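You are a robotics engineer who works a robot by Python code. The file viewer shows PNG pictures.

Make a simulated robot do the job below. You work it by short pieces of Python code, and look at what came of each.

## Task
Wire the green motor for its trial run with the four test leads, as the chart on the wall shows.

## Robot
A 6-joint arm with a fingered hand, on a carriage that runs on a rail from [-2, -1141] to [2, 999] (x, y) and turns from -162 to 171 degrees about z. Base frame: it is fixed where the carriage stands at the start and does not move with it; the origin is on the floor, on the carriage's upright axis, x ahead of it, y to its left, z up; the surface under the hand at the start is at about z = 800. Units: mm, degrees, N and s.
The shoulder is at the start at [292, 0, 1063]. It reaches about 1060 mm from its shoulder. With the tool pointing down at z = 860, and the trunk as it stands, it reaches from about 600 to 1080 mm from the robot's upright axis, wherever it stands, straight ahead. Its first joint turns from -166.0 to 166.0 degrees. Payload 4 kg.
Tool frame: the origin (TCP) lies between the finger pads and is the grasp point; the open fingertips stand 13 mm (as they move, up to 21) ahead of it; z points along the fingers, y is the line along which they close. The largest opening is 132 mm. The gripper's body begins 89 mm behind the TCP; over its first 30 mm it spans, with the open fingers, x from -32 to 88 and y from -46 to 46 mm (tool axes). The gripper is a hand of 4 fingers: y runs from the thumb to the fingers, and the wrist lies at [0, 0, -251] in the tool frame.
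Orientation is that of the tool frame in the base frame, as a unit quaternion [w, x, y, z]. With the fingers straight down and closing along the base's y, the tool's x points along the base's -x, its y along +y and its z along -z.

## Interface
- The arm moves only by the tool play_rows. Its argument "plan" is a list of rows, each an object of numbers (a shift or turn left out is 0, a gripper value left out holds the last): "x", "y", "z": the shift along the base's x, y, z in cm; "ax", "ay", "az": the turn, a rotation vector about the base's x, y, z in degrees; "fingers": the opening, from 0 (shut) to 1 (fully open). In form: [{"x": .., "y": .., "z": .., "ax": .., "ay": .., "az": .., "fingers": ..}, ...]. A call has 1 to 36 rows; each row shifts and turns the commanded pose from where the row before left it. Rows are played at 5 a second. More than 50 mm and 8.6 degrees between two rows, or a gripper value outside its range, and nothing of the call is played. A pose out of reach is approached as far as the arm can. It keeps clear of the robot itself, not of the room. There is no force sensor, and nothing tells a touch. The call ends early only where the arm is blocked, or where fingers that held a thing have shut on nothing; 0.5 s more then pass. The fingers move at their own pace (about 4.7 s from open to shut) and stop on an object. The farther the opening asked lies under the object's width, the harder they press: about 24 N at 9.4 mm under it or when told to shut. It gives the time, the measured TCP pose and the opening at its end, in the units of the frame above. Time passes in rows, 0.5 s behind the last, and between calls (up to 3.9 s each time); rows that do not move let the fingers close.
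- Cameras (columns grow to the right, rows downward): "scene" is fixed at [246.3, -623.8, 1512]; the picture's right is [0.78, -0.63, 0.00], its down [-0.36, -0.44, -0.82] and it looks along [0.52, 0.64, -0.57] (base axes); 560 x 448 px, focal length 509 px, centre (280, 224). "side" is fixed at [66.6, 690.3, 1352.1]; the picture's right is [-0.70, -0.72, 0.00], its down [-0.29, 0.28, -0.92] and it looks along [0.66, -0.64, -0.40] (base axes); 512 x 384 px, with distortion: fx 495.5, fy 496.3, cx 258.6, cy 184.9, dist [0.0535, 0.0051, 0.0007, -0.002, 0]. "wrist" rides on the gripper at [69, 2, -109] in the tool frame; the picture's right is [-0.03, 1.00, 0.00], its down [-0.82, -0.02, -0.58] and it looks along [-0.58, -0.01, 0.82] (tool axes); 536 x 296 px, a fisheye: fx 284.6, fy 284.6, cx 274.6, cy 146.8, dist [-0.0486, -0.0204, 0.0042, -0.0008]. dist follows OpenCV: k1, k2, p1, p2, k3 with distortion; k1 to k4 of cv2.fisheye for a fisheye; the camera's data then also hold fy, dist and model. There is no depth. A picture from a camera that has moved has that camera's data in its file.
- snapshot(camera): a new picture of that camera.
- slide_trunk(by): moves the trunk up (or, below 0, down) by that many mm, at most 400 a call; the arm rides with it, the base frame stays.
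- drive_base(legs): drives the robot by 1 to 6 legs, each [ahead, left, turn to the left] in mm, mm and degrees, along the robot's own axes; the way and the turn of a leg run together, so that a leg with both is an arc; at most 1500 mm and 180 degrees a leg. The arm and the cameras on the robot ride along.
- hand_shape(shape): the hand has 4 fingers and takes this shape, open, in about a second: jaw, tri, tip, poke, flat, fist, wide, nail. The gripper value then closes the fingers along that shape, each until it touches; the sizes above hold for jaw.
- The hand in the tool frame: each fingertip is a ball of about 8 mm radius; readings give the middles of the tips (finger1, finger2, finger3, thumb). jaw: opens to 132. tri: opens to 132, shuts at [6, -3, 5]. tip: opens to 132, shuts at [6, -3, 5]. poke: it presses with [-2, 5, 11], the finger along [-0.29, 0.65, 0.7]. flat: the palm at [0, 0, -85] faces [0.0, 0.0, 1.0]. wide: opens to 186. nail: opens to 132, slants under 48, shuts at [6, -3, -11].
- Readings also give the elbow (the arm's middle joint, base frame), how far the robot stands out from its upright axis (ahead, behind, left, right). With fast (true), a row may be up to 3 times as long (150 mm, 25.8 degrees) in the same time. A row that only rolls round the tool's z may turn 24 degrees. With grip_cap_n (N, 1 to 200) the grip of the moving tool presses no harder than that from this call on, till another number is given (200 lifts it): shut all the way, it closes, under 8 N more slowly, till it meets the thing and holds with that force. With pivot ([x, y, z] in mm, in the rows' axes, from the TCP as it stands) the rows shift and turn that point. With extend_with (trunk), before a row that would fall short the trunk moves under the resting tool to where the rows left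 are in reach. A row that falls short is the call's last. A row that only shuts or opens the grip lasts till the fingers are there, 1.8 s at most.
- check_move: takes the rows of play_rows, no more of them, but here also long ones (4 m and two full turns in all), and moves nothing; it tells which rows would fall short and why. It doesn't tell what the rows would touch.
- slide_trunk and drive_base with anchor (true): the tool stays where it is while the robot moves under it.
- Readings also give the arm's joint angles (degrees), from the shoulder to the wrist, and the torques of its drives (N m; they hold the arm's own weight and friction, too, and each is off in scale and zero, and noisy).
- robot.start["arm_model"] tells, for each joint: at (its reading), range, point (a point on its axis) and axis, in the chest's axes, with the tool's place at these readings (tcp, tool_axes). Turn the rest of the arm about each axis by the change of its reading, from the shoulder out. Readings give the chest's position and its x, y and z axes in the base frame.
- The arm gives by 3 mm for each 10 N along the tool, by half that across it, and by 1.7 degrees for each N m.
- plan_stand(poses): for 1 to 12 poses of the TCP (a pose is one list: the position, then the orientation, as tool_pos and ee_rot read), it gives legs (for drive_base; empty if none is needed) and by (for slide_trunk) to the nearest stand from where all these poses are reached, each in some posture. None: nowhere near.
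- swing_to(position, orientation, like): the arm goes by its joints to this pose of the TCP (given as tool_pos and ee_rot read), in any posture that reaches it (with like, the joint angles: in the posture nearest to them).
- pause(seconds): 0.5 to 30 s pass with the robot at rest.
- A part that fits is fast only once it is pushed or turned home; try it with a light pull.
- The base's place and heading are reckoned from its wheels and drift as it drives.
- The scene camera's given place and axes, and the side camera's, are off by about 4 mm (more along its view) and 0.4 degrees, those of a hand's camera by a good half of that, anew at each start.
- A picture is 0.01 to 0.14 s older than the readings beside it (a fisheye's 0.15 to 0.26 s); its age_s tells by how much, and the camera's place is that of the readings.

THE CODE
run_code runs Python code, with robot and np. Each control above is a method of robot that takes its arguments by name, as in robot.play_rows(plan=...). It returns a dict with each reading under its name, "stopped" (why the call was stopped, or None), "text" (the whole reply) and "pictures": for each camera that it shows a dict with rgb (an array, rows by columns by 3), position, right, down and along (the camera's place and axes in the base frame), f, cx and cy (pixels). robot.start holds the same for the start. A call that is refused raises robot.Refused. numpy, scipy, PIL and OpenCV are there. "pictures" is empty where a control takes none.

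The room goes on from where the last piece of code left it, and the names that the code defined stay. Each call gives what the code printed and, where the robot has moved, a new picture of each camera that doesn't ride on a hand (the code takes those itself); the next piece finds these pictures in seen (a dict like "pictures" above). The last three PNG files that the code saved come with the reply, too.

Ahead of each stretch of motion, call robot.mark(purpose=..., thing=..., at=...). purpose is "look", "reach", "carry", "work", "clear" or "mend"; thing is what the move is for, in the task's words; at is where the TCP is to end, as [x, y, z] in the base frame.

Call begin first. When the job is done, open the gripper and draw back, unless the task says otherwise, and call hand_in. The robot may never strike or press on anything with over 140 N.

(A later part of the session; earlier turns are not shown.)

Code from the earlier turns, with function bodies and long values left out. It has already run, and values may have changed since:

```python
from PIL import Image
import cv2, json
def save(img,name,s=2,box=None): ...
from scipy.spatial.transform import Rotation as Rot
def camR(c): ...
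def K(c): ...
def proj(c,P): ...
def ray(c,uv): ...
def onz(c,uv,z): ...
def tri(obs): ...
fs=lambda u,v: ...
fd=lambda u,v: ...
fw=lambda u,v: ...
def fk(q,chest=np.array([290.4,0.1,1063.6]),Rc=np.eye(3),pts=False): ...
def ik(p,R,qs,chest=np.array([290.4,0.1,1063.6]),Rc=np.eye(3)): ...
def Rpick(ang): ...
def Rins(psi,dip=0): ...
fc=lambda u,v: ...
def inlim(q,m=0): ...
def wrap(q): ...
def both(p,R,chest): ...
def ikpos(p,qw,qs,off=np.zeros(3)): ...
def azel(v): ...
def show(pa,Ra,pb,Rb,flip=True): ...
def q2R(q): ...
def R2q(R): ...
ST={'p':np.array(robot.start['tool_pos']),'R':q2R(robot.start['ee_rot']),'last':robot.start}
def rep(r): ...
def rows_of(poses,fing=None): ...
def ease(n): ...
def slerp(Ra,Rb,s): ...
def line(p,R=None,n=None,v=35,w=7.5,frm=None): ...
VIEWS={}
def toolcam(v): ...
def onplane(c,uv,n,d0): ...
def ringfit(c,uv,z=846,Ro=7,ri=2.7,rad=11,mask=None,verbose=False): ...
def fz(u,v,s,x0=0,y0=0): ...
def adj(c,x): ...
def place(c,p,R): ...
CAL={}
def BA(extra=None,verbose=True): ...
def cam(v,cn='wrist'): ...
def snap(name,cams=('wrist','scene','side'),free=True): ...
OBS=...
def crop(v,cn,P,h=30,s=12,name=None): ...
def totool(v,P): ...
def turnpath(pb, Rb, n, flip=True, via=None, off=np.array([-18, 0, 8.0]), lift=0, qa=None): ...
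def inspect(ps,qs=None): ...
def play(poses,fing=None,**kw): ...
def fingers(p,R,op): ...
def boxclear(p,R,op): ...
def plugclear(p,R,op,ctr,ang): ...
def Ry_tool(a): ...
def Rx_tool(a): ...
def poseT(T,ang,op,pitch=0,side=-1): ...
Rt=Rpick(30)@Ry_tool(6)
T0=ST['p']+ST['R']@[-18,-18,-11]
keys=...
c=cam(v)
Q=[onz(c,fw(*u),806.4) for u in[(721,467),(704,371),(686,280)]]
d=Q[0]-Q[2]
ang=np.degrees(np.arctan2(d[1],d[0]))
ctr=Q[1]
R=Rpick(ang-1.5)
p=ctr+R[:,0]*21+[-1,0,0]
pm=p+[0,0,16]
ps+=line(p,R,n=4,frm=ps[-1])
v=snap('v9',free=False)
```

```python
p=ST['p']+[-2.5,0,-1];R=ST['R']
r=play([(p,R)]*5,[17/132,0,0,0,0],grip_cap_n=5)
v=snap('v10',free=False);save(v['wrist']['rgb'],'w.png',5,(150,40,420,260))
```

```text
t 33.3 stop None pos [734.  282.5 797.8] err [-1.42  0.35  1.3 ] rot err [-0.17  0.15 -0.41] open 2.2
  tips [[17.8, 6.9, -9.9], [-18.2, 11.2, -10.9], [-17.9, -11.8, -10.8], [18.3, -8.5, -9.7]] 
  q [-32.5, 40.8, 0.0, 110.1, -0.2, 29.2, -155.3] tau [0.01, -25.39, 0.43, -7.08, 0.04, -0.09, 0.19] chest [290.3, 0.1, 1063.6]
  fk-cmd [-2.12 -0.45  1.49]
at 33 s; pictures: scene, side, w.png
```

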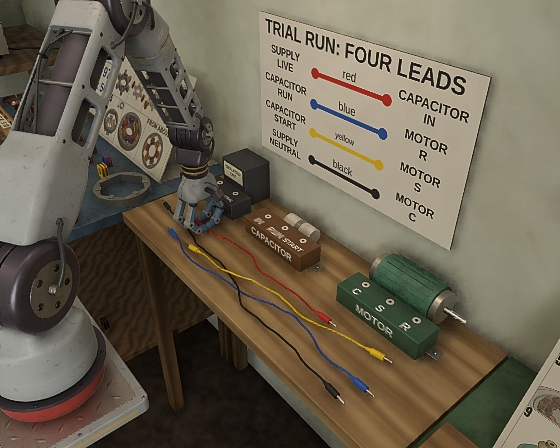

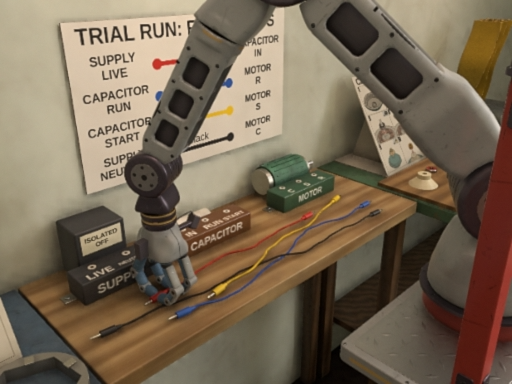

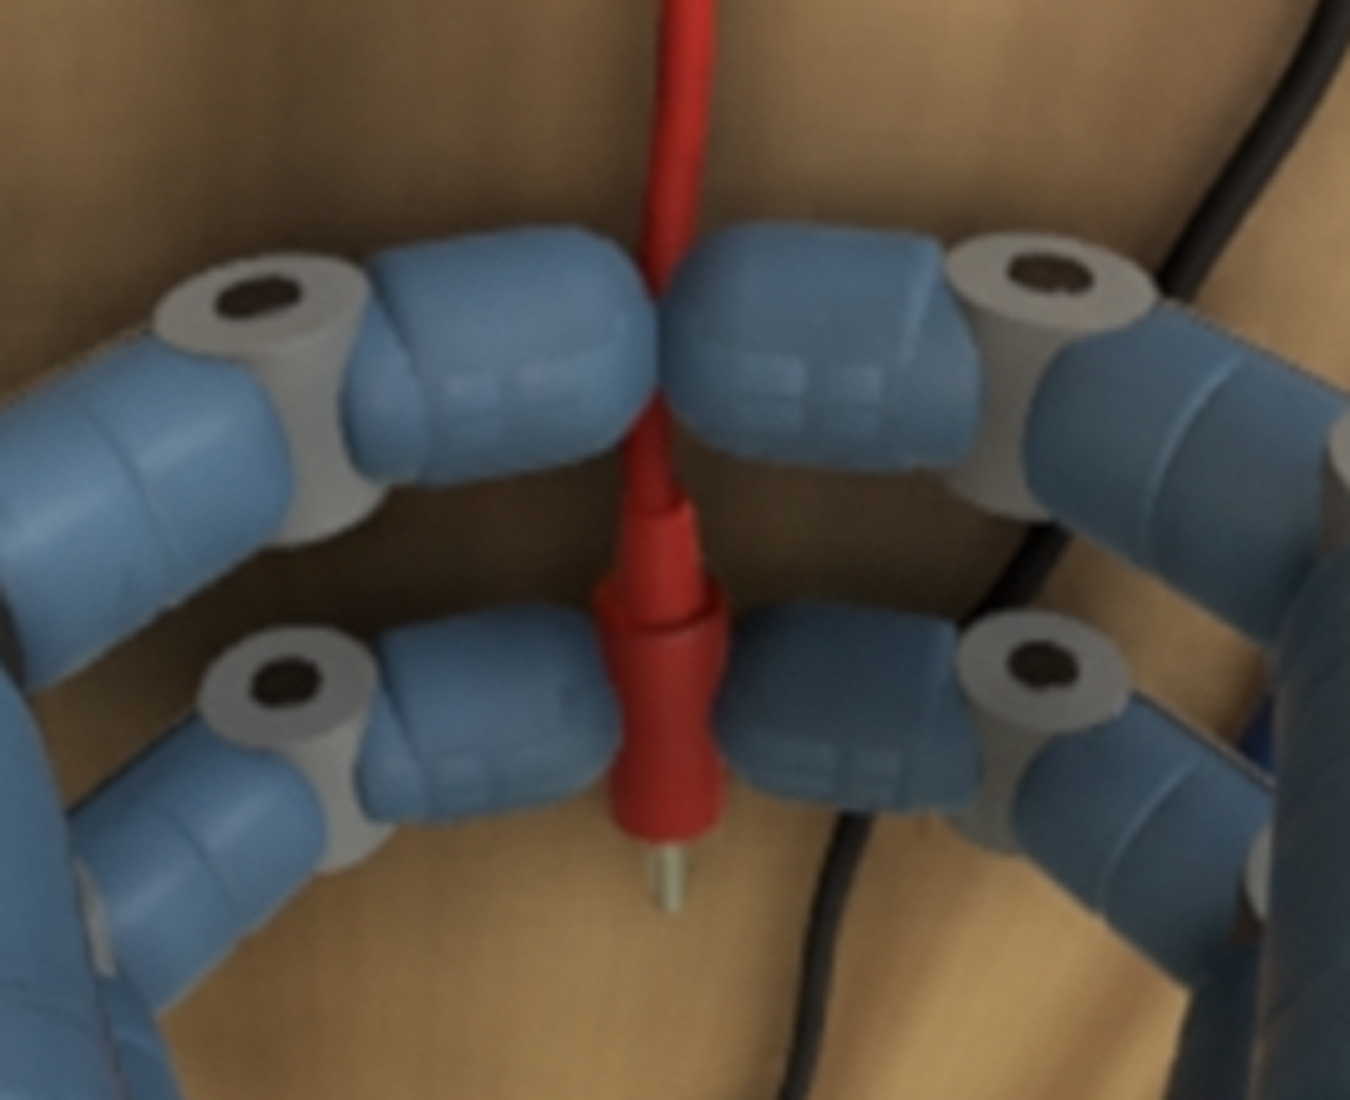

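```python
robot.mark(purpose='carry',thing='red lead, left plug to SUPPLY LIVE',at=[855,363,881])
p=ST['p']+[-2,0,28];ps=line(p,n=5)
r=play(ps+[ps[-1]]*2)
v=snap('v11');save(v['wrist']['rgb'],'w.png',5,(150,40,420,260))
P=v['p']+v['R']@[-20,0,-10]
Image.fromarray(np.hstack([crop(v,'side',P),crop(v,'scene',P)])).save('a.png')
```

```text
t 34.8 stop None pos [731.2 281.4 824.3] err [-2.22 -0.75 -0.2 ] rot err [-0.17  0.15 -0.41] open 2.1
  tips [[17.8, 6.9, -9.9], [-18.2, 11.2, -10.9], [-17.9, -11.8, -10.8], [18.3, -8.5, -9.7]] 
  q [-32.6, 37.7, 0.0, 110.5, -0.1, 31.9, -155.3] tau [0.18, -24.69, 0.35, -7.37, 0.03, 0.0, 0.16] chest [290.4, 0.1, 1063.5]
  fk-cmd [-2.47 -0.64  0.28]
side crop origin 126 253 scale 12
scene crop origin 164 181 scale 12
at 35 s; pictures: scene, side, w.png, a.png
```

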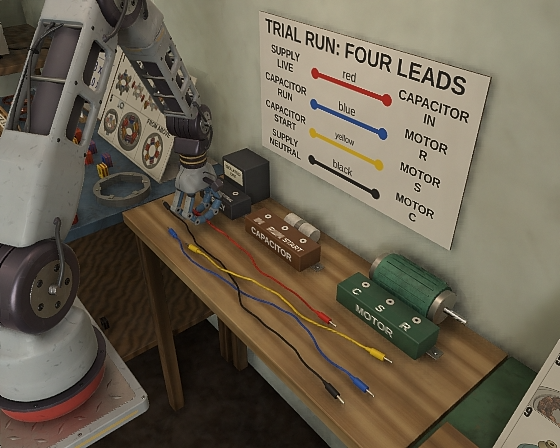

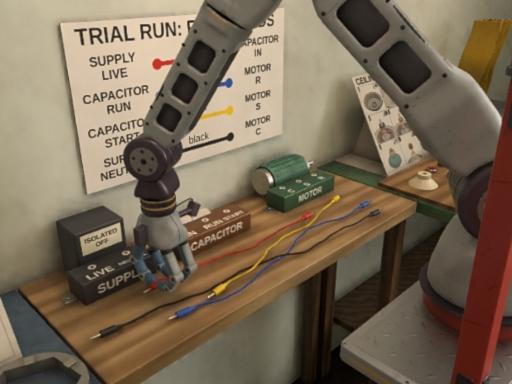

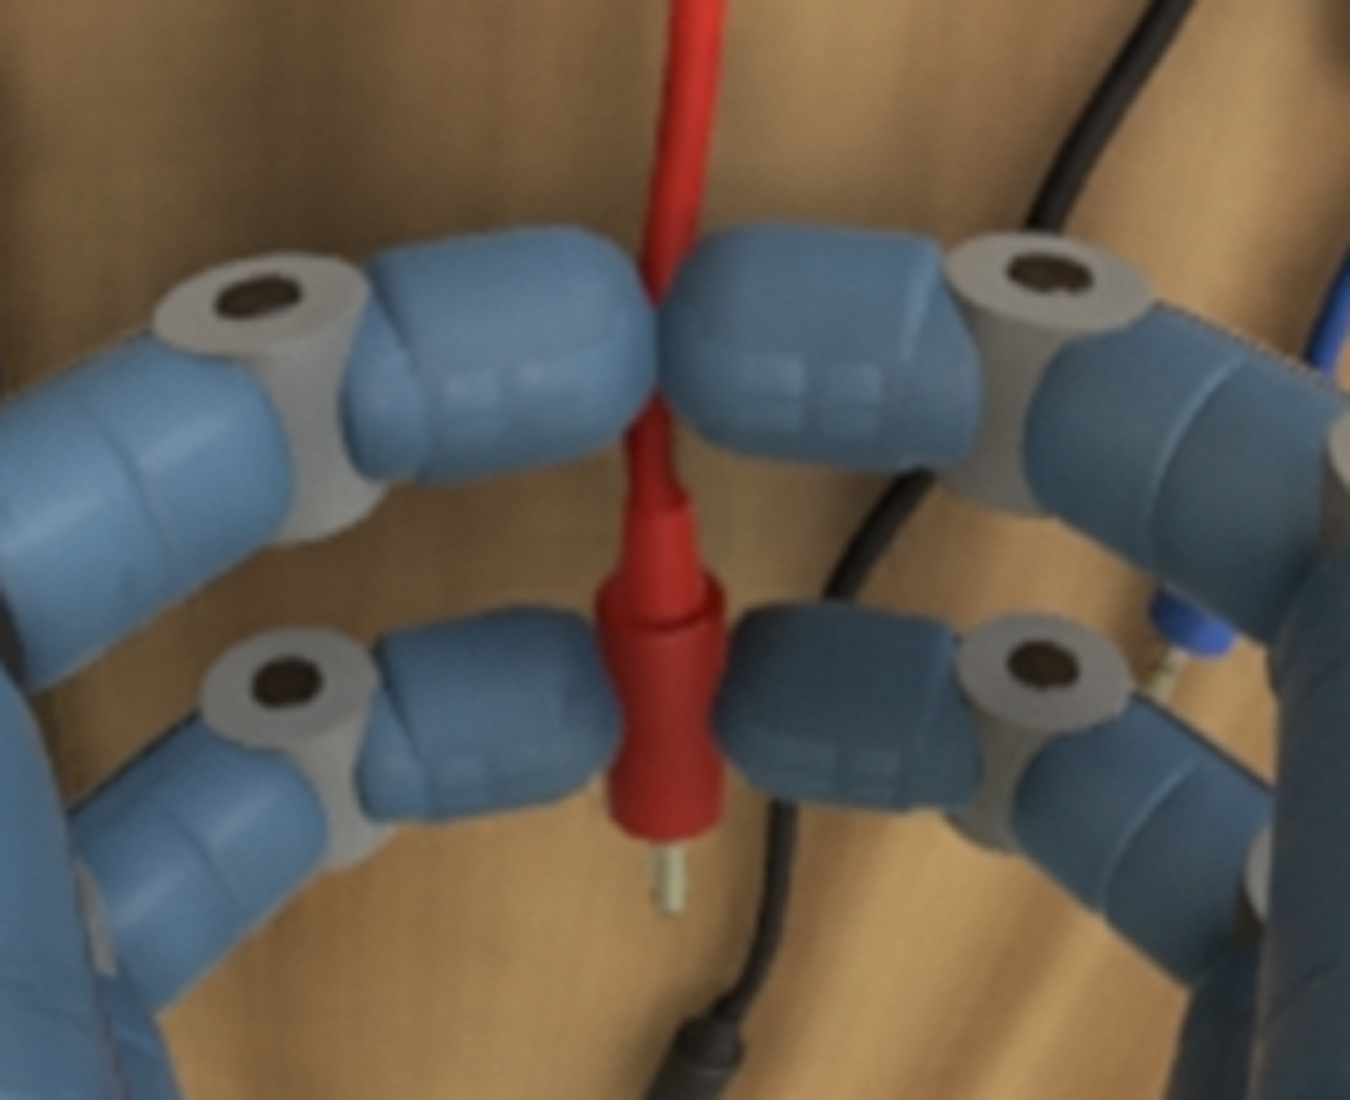

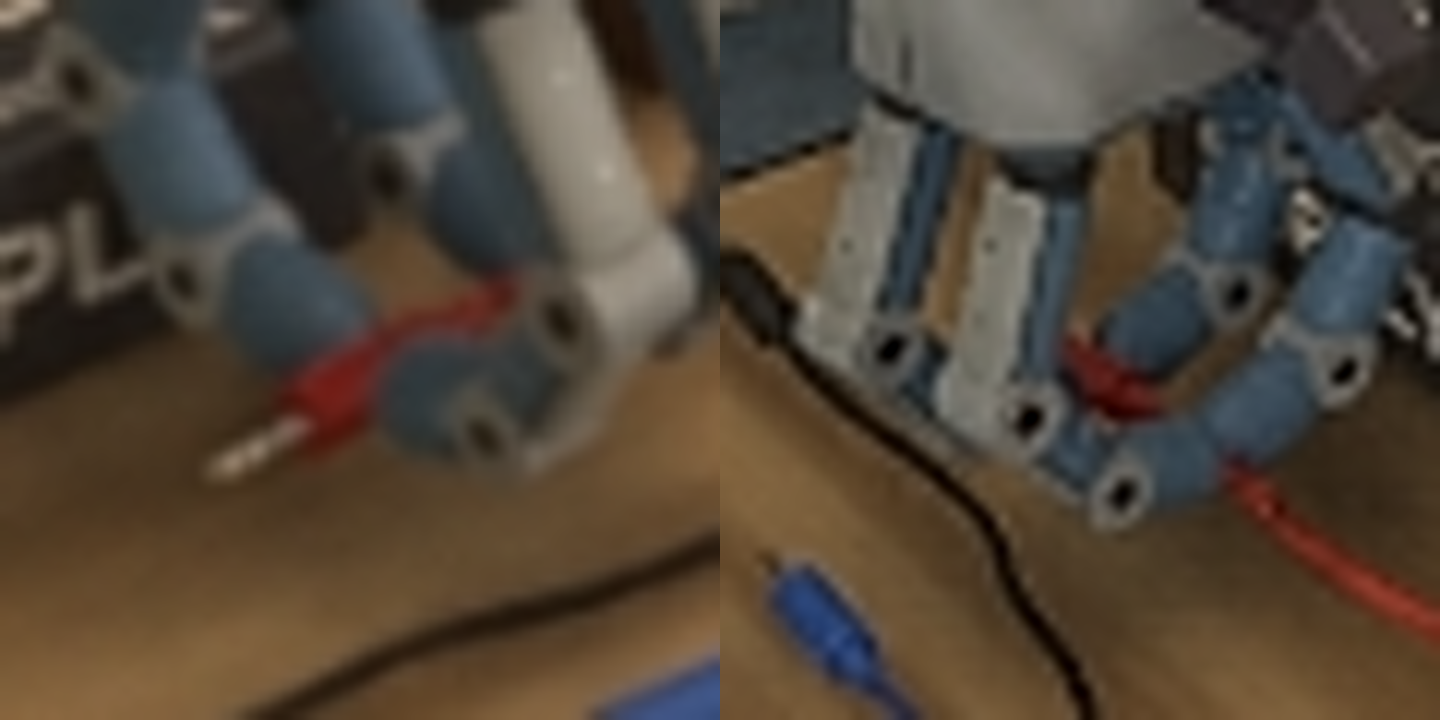

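```python
def est(r):
    p,R=fk(np.array(r['joint angles']));return .4*np.array(r['tool_pos'])+.6*(p+[1.1,-.1,.2]),slerp(Rot.from_matrix(R).as_matrix(),q2R(r['ee_rot']),.4)
def snap(name,cams=('wrist','scene','side')):
    v={c:robot.snapshot(camera=c)['pictures'][c] for c in cams};r=ST['last']
    v['pm']=np.array(r['tool_pos']);v['Rm']=q2R(r['ee_rot']);v['pc']=ST['p'].copy();v['Rc']=ST['R'].copy();v['tips']=np.array(r['fingertips']);v['q']=np.array(r['joint angles'])
    v['p'],v['R']=est(r);VIEWS[name]=v;return v
def play(poses,fing=None,**kw):
    rows=rows_of(poses,fing);r=robot.play_rows(plan=rows,**kw)
    ST['p'],ST['R']=np.array(poses[-1][0],float),poses[-1][1]
    if r['stopped']: ST['p'],ST['R']=est(r)
    rep(r);print('  est',est(r)[0],'est-cmd',est(r)[0]-ST['p'],'meas-fk',np.array(r['tool_pos'])-fk(np.array(r['joint angles']))[0]);return r
v=snap('v11');cw,cd=cam(v),cam(v,'side')
P,e=tri([(cw,fz(669,905,5,150,40)),(cd,fz(213,473,12,126,253))]);print('tip',totool(v,P),e)
P,e=tri([(cw,fz(666,800,5,150,40)),(cd,fz(300,425,12,126,253))]);print('front',totool(v,P),e)
r=play([(ST['p'],ST['R'])]*4,0,grip_cap_n=16)
v=snap('v12');save(v['wrist']['rgb'],'w.png',5,(150,40,420,260))
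```

```text
tip [-50.1    0.21  -8.95] [ 0.   -0.   -0.01 -0.01]
front [-34.15   0.    -8.29] [ 0.05 -0.04 -0.19 -0.1 ]
t 35.7 stop None pos [731.2 281.3 824.3] err [-2.22 -0.85 -0.2 ] rot err [-0.17  0.15 -0.41] open 0.1
  tips [[18.3, 6.4, -10.2], [-17.9, 10.4, -12.5], [-17.9, -10.8, -13.2], [18.1, -7.0, -9.8]] 
  q [-32.6, 37.7, 0.0, 110.5, -0.1, 31.9, -155.3] tau [-0.04, -24.96, 0.57, -7.4, 0.04, -0.1, 0.16] chest [290.4, 0.1, 1063.6]
  est [731.71 281.37 824.71] est-cmd [-1.71 -0.78  0.21] meas-fk [ 0.25 -0.22 -0.48]
at 36 s; pictures: scene, side, w.png
```

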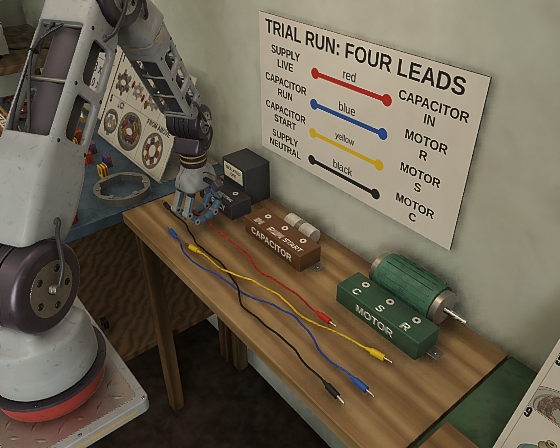

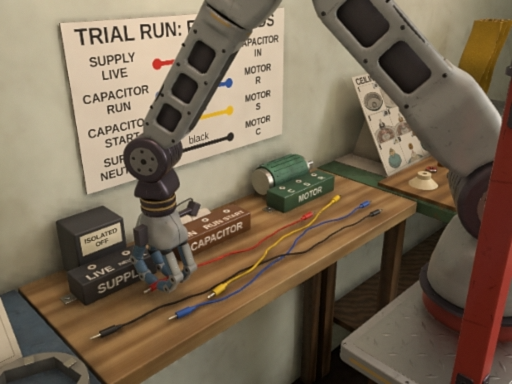

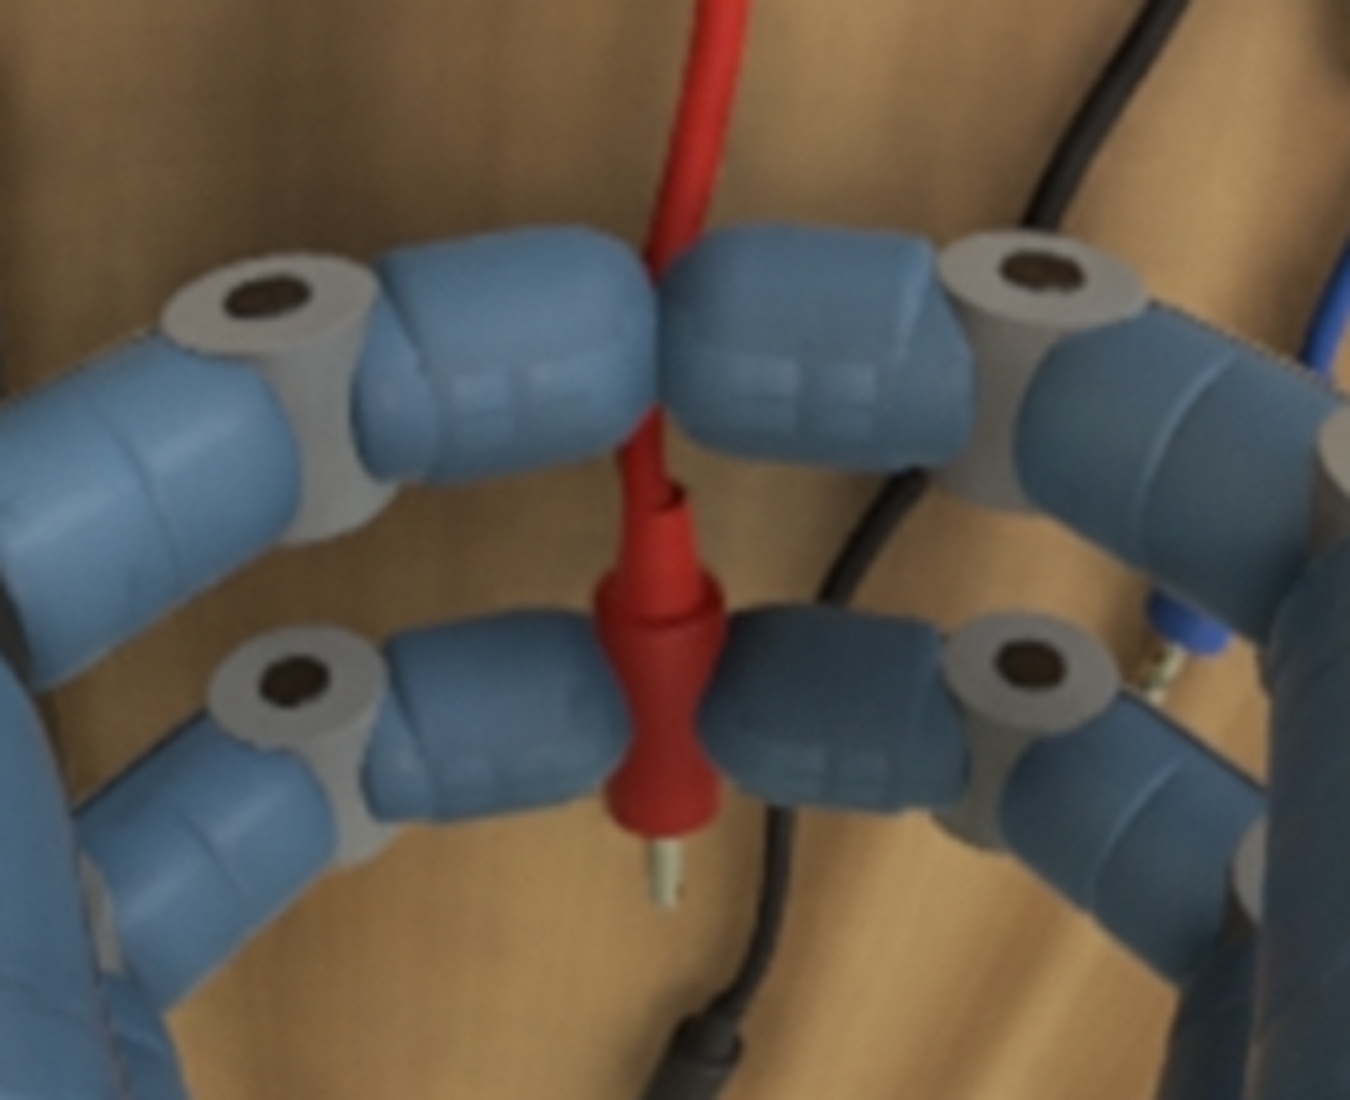

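```python
r=play([(ST['p'],ST['R'])]*3,0,grip_cap_n=5)
v=snap('v13');save(v['wrist']['rgb'],'w.png',5,(150,40,420,260))
```

```text
t 37.0 stop None pos [731.2 281.4 824.3] err [-2.22 -0.75 -0.2 ] rot err [-0.17  0.15 -0.41] open 0.1
  tips [[17.7, 6.2, -10.2], [-18.1, 9.7, -10.9], [-17.7, -11.2, -11.2], [17.8, -7.8, -9.5]] 
  q [-32.6, 37.7, 0.0, 110.5, -0.1, 31.9, -155.3] tau [0.24, -25.07, 0.47, -7.14, 0.04, -0.09, 0.16] chest [290.4, 0.1, 1063.6]
  est [731.71 281.41 824.71] est-cmd [-1.71 -0.74  0.21] meas-fk [ 0.25 -0.12 -0.48]
at 37 s; pictures: scene, side, w.png
```

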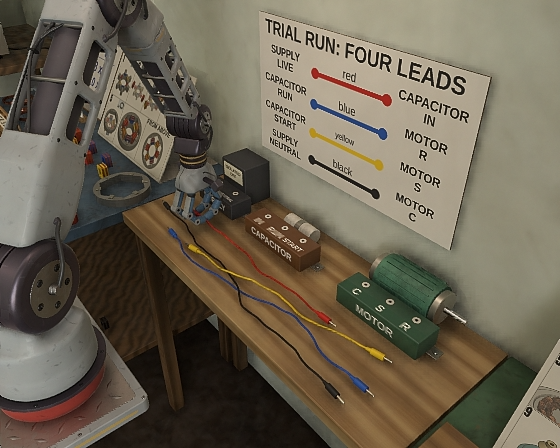

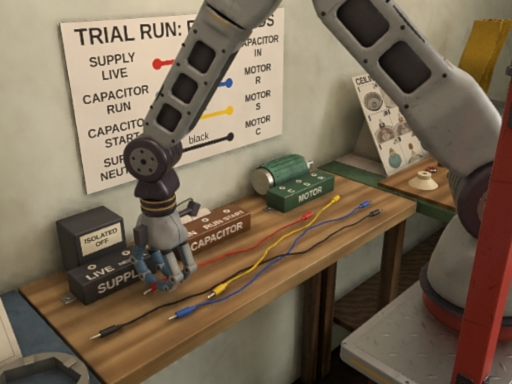

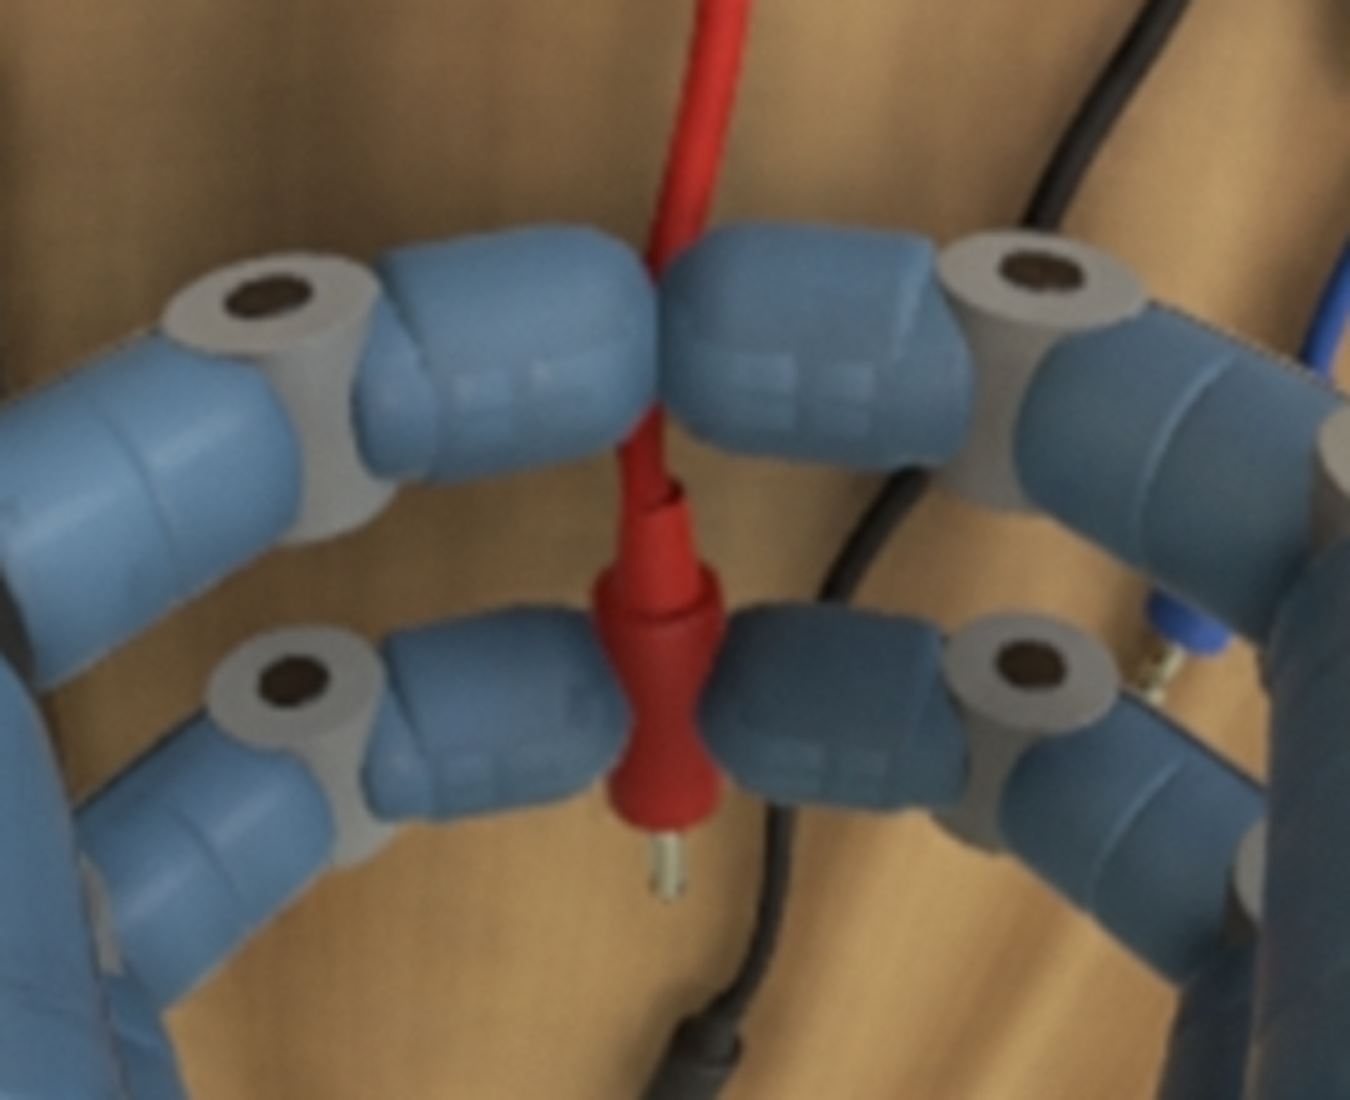

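```python
r=robot.pause(seconds=2);rep(r)
v=snap('v14')
def strip(names,box=(255,125,312,232),s=8,name='a.png'):
    Image.fromarray(np.hstack([cv2.resize(np.ascontiguousarray(VIEWS[n]['wrist']['rgb'][box[1]:box[3],box[0]:box[2]]),None,fx=s,fy=s,interpolation=cv2.INTER_CUBIC) for n in names])).save(name)
strip(['v11','v13','v14'])
```

```text
t 39.0 stop None pos [731.2 281.4 824.2] err [-2.22 -0.75 -0.3 ] rot err [-0.17  0.15 -0.41] open 0.1
  tips [[17.7, 6.2, -10.2], [-18.1, 9.7, -10.9], [-17.7, -11.2, -11.2], [17.8, -7.8, -9.5]] 
  q [-32.6, 37.7, 0.0, 110.5, -0.1, 31.9, -155.3] tau [-0.04, -25.31, 0.57, -7.17, 0.04, -0.06, 0.18] chest [290.4, 0.1, 1063.6]
at 39 s; pictures: scene, side, a.png
```

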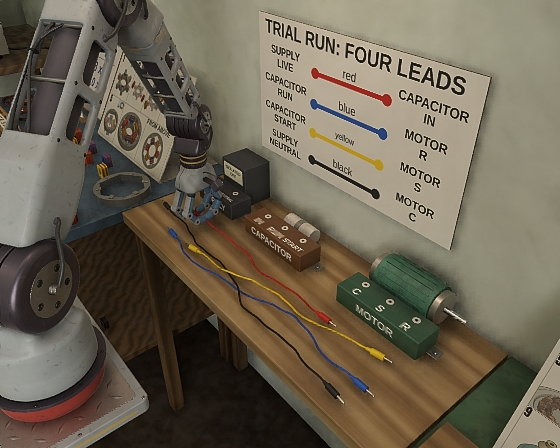

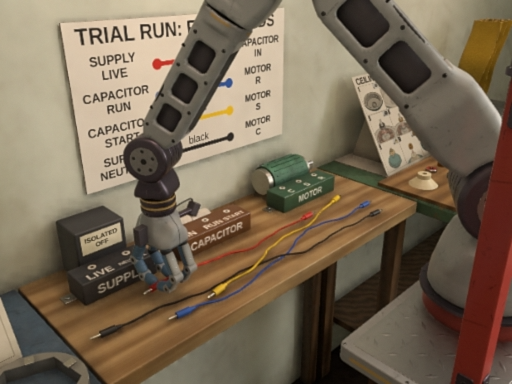

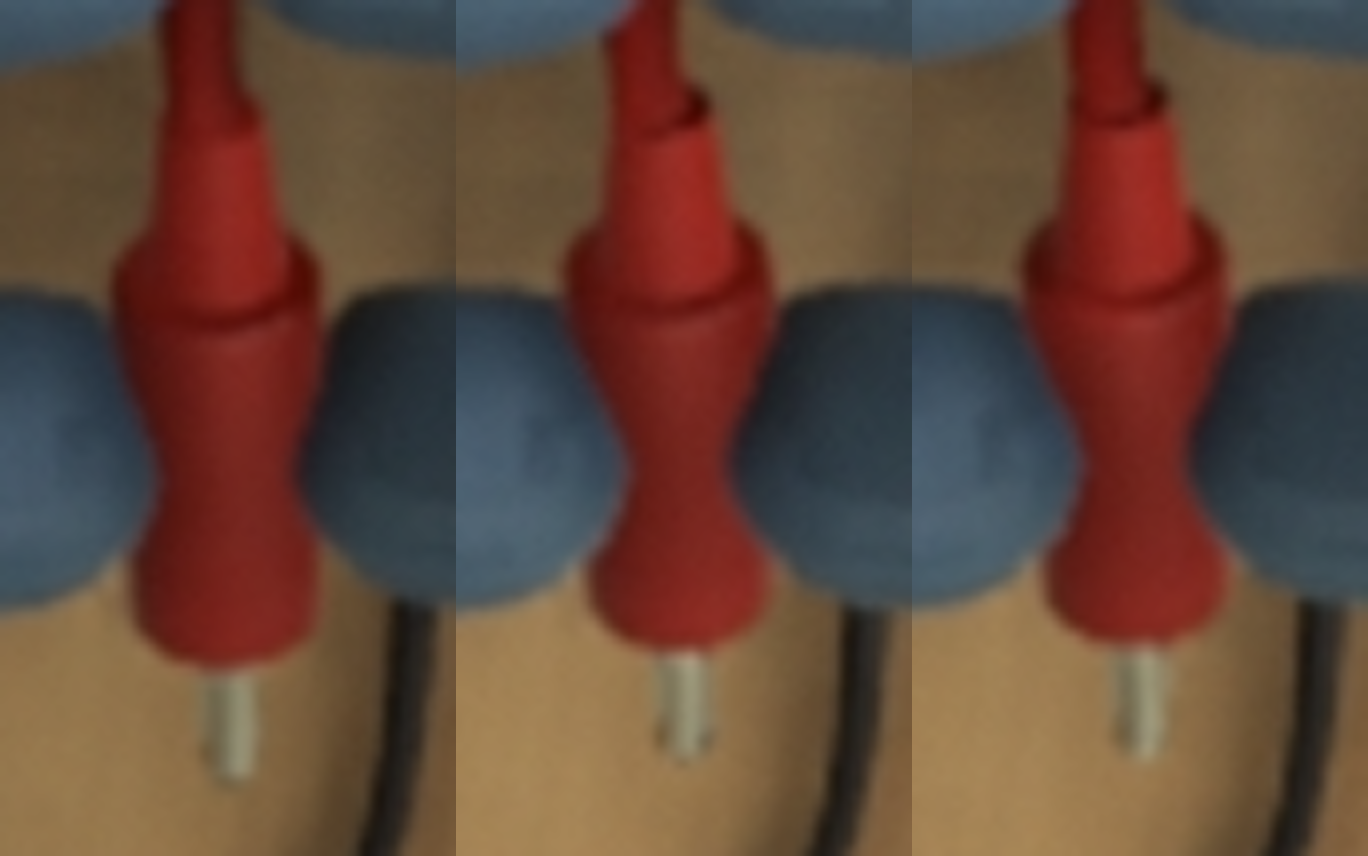

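```python
r=robot.pause(seconds=1.5);rep(r)
v=snap('v15')
def rim(n,u=283,v0=198,v1=214,ch=lambda a:a[...,0]-a[...,1]):
    a=VIEWS[n]['wrist']['rgb'].astype(float);m=np.clip((ch(a)/(a.sum(2)+1)-.15)/.3,0,1)
    return m[196:215,268:298].sum()/22, m[182:187,268:298].sum()/5
for n in('v10','v11','v12','v13','v14','v15'): print(n,rim(n))
strip(['v13','v14','v15'])
```

```text
t 40.5 stop None pos [731.2 281.4 824.3] err [-2.22 -0.75 -0.2 ] rot err [-0.17  0.15 -0.41] open 0.1
  tips [[17.7, 6.2, -10.2], [-18.1, 9.7, -10.9], [-17.7, -11.2, -11.2], [17.9, -8.3, -8.8]] 
  q [-32.6, 37.7, 0.0, 110.5, -0.1, 31.9, -155.3] tau [0.08, -24.78, 0.55, -7.37, -0.01, -0.09, 0.19] chest [290.4, 0.1, 1063.6]
v10 (np.float64(10.452659292162501), np.float64(16.20054855653147))
v11 (np.float64(10.10229220619563), np.float64(15.755975218638238))
v12 (np.float64(9.028694308781166), np.float64(10.89641641239461))
v13 (np.float64(7.606843953339751), np.float64(10.833187059422709))
v14 (np.float64(7.177477738893731), np.float64(11.396143396043948))
v15 (np.float64(7.11435333805662), np.float64(11.307645920336695))
at 41 s; pictures: scene, side, a.png
```

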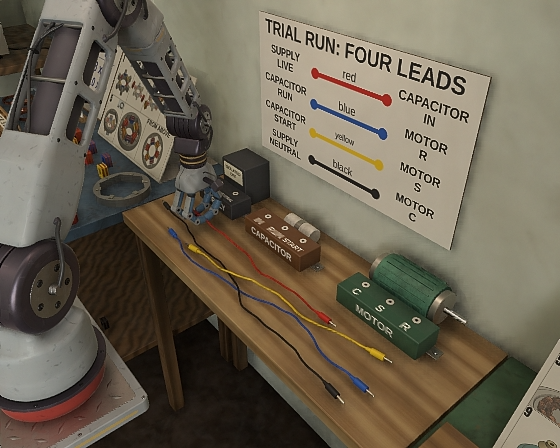

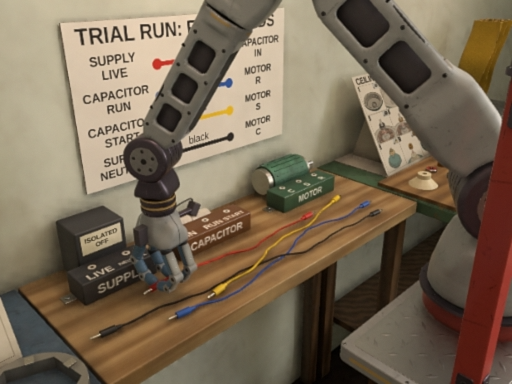

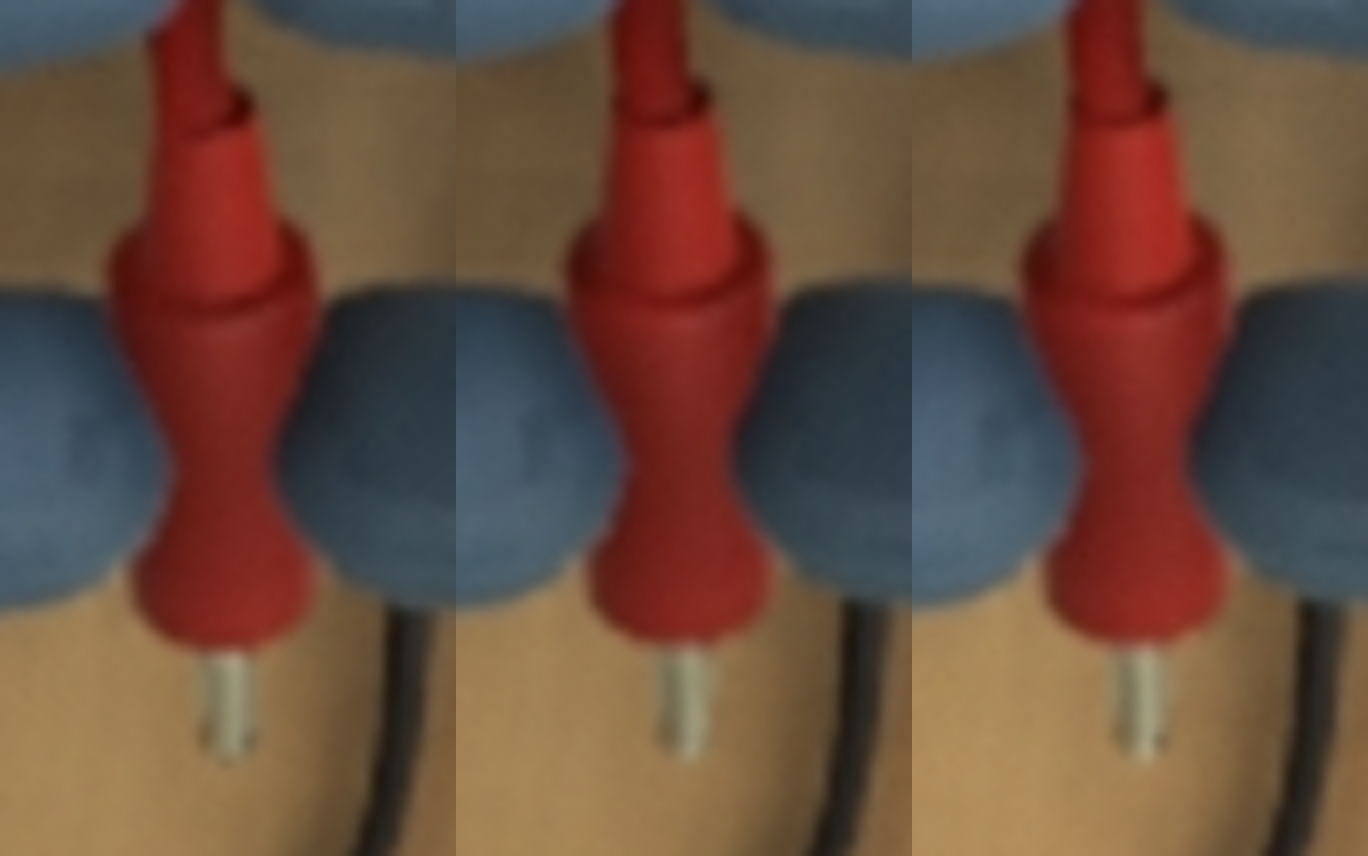

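```python
OFF=np.array([-18,0,-7.])
Rb=Rins(0);pb=np.array([832,363,922.])
ps,qs=turnpath(pb,Rb,22,via=[[725,300,900],[760,330,910]],off=OFF)
print([round(boxclear(p,R,5)) for p,R in ps]);print([(p+R@[-50,0,-7]).round().tolist() for p,R in ps])
print(max(np.linalg.norm([x['ax'],x['ay'],x['az']]) for x in rows_of(ps)),robot.check_move(plan=rows_of(ps))['text'])
r=play(ps+[ps[-1]]*2)
v=snap('v16')
save(v['wrist']['rgb'],'w.png',2.5);save(v['wrist']['rgb'],'b.png',8,(220,110,350,270))
P=v['p']+v['R']@[-45,0,-5]
Image.fromarray(np.hstack([crop(v,'side',P),crop(v,'scene',P)])).save('a.png')
```

```text
[25, 29, 33, 39, 46, 53, 57, 60, 63, 64, 64, 63, 62, 60, 58, 57, 55, 53, 50, 43, 39, 36]
[[725.0, 332.0, 834.0], [724.0, 331.0, 838.0], [722.0, 331.0, 843.0], [720.0, 331.0, 850.0], [720.0, 331.0, 855.0], [720.0, 331.0, 860.0], [721.0, 332.0, 863.0], [723.0, 332.0, 866.0], [727.0, 332.0, 868.0], [731.0, 333.0, 870.0], [736.0, 333.0, 871.0], [743.0, 334.0, 872.0], [750.0, 336.0, 873.0], [758.0, 337.0, 874.0], [767.0, 340.0, 874.0], [776.0, 343.0, 874.0], [786.0, 346.0, 874.0], [797.0, 350.0, 874.0], [808.0, 355.0, 873.0], [816.0, 359.0, 873.0], [822.0, 362.0, 872.0], [825.0, 363.0, 872.0]]
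7.154517463095821 every row is in reach
fingertips at the last pose, as now bent (base frame): [[822.0, 357.0, 941.0], [821.0, 353.0, 905.0], [821.0, 374.0, 905.0], [823.0, 371.0, 941.0]]
t 45.5 stop None pos [832.  362.5 922.4] err [ 0.  -0.5  0.4] rot err [ 0.16 -0.    0.  ] open 0.1
  tips [[18.6, 5.6, -12.4], [-18.1, 9.7, -10.9], [-17.7, -11.2, -11.2], [17.9, -8.3, -8.8]] 
  q [-51.5, 52.9, 0.0, 117.6, -128.2, 84.1, -97.3] tau [-0.32, -27.35, 0.67, -5.61, -0.04, 0.97, 0.16] chest [290.4, 0.1, 1063.6]
  est [831.82 363.15 923.07] est-cmd [-0.18  0.15  1.07] meas-fk [ 1.39 -1.18 -0.92]
side crop origin 64 225 scale 12
scene crop origin 183 143 scale 12
at 46 s; pictures: scene, side, w.png, b.png, a.png
```

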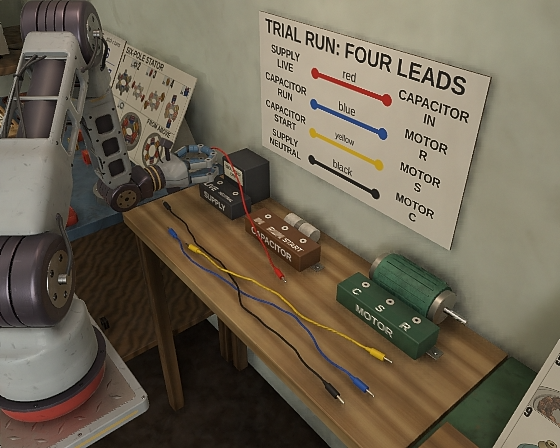

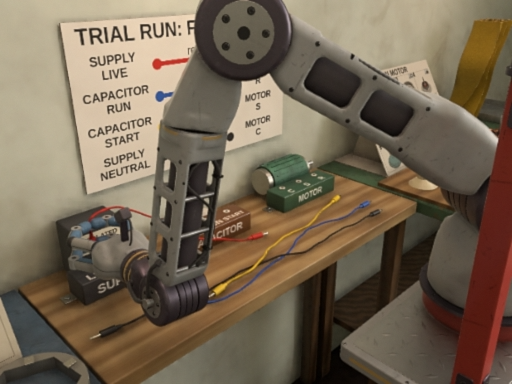

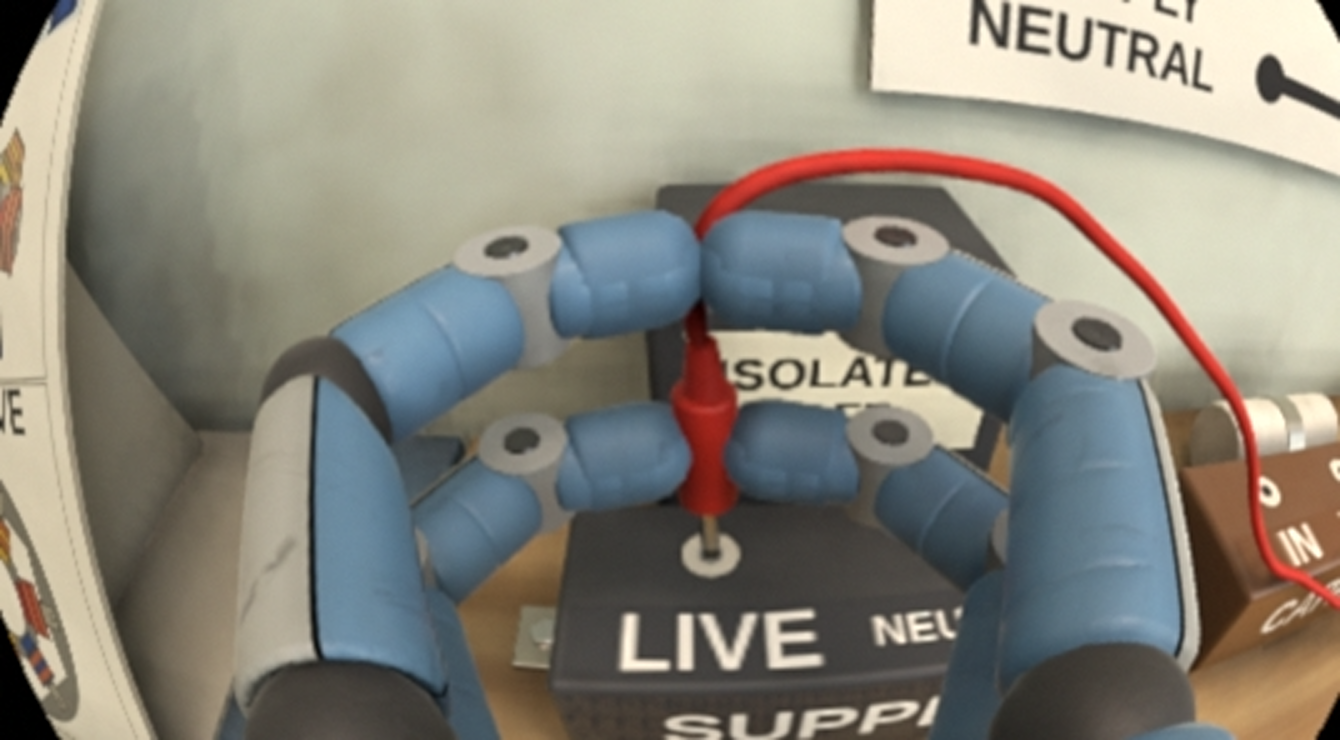

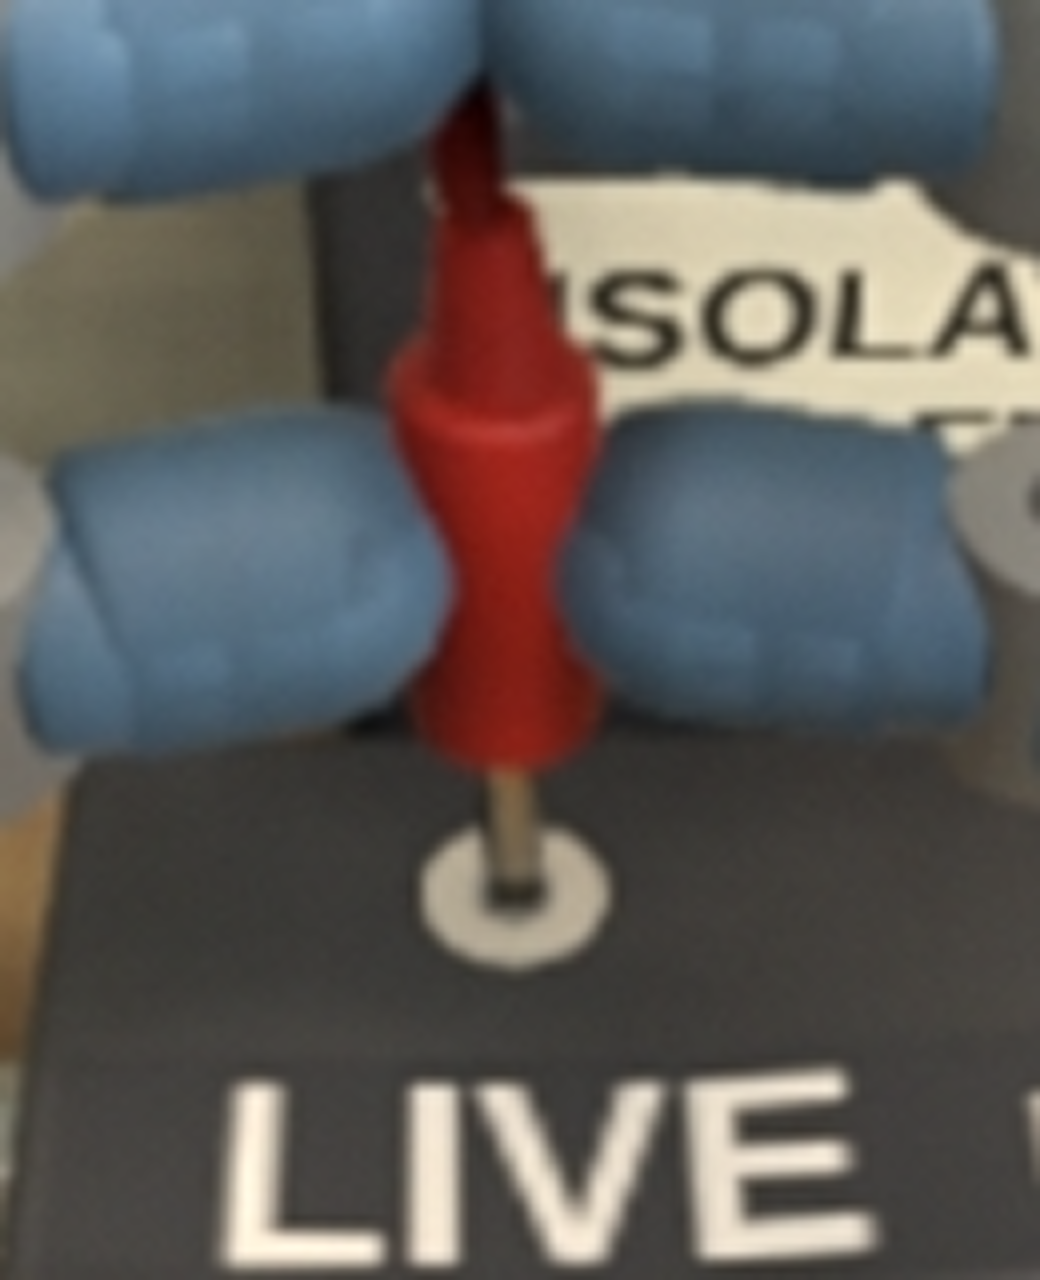

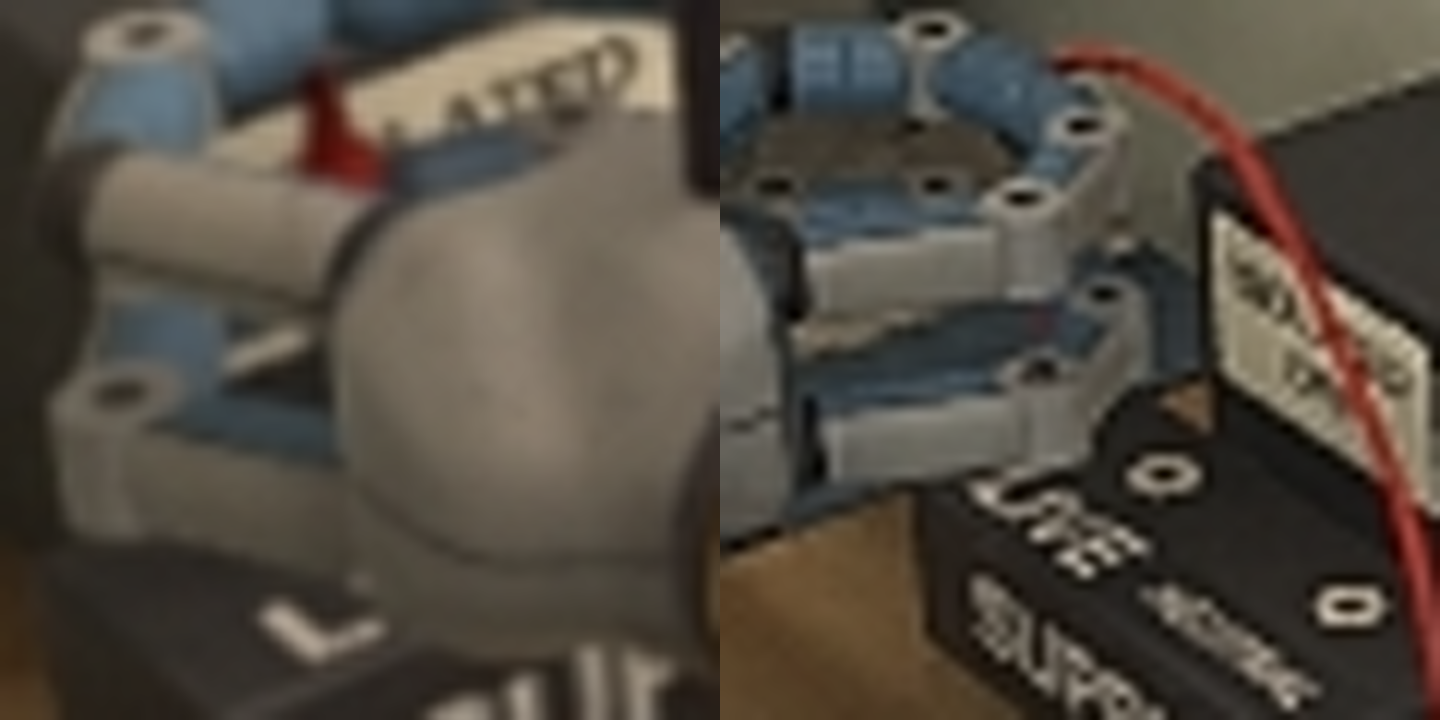

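```python
c=CAL['w']
for zz,pts in((-7.2,[(637,603),(648,810),(655,884)]),(8.9,[(640,512),(641,720),(643,797)])):
    print([onplane(c,fz(*u,5,150,40),[0,0,1],zz-d) for u,d in zip(pts,(6,6,1.3))])
c7=cam('v7');print([onz(c7,fw(*u),806.4+d) for u,d in zip([(706,303),(707,400),(707,440)],(6,6,1.3))])
cw=cam(v);uv=fz(516,896,8,220,110)
u=ringfit(cw,uv,Ro=7.8,ri=2.7,rad=12,mask=lambda U,V:~((np.abs(U-uv[0])<5.5)&(V<uv[1]+1)),verbose=True);print(onz(cw,u,845.3))
OBS.append(('v16','wrist','LIVE',u,.2))
cs=cam(v,'scene')
for k in('LIVE','NEUT'):
    u0=proj(cs,CAL['pts'][k])[0];u=ringfit(cs,u0,Ro=7.8,rad=12,verbose=True);print(u-u0);OBS.append(('v16','scene',k,u,.2))
OBS.append(('v16','wrist','dKL',fw(1270,79),1.))
v6=VIEWS['v6'];u=ringfit(cam('v6'),fw(377,241),Ro=7.8,rad=11,verbose=True);print(onz(cam('v6'),u,845.3))
BA()
```

```text
[array([ -4.98,  -2.38, -13.2 ]), array([-30.37,  -1.83, -13.2 ]), array([-47.03,  -1.26,  -8.5 ])]
[array([-6.84, -2.02,  2.9 ]), array([-33.52,  -2.41,   2.9 ]), array([-50.23,  -2.44,   7.6 ])]
[array([756.83, 290.67, 812.4 ]), array([757.14, 316.38, 812.4 ]), array([757.34, 332.77, 807.7 ])]
[283.81 221.34   7.66   3.     0.8 ] 3.451475222789533
[844.95 362.49 845.3 ]
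[219.52 182.15   7.78   3.56   0.21] 6.609741421635094
[0.09 0.01]
[235.01 193.     4.25   7.35  -0.01] 9.368099998702144
[ 0.07 -0.01]
[150.61  96.38   8.07   2.91   0.83] 7.339204904399227
[852.81 301.14 845.3 ]
cost 34.23549649527939 247 125
w [ 0.46 -3.54  2.15 -0.05 -0.45  0.04] [0.76 0.25 0.78 0.09 0.15 0.08] 
scene [-5.13 -0.47 -2.64 -0.08  0.13 -0.28] 
side [ 2.38  1.71 -4.58  0.03 -0.22 -0.27] caps [  9.89  39.96 -20.51  68.23 -19.18]
C [ 843.96 -149.5   845.54] [0.83 0.79 0.82]
IN [844.42 160.08 845.54] [0.69 0.45 0.82]
LIVE [844.82 362.56 845.53] [0.86 0.31 0.82]
NEUT [844.63 292.76 845.53] [0.79 0.48 0.82]
R [ 843.78 -273.27  845.54] [0.99 1.01 0.82]
RUN [844.38  98.09 845.54] [0.65 0.44 0.82]
S [ 843.87 -211.38  845.54] [0.87 0.87 0.82]
START [844.33  36.09 845.53] [0.71 0.52 0.82]
blkL [709.23 409.82 806.68] [0.76 0.81 0.77]
blkR [ 643.44 -267.78  806.69] [0.97 1.15 0.78]
bluL [661.19 294.6  806.72] [0.79 0.79 0.77]
bluR [ 688.26 -290.1   806.72] [1.12 1.2  0.78]
bolt [845.01 209.93 805.  ] [1.57 0.77 2.16]
redL [756.   294.71 806.74] [0.5  0.74 0.77]
redR [ 747.85 -146.2   806.73] [0.98 0.92 0.78]
supB [804.12 254.47 801.13] [0.65 0.63 0.97]
yelL [668.5  209.35 806.79] [0.82 0.77 0.77]
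yelLf [666.78 224.14 807.03] [0.74 0.82 1.24]
yelLt [663.65 239.12 806.6 ] [0.69 0.61 0.87]
yelR [ 758.64 -261.61  806.69] [1.06 1.13 0.78]
big ('v0', 'side', 'redL') [-1.17 -0.09]
at 46 s; pictures: none, as the robot has not moved
```

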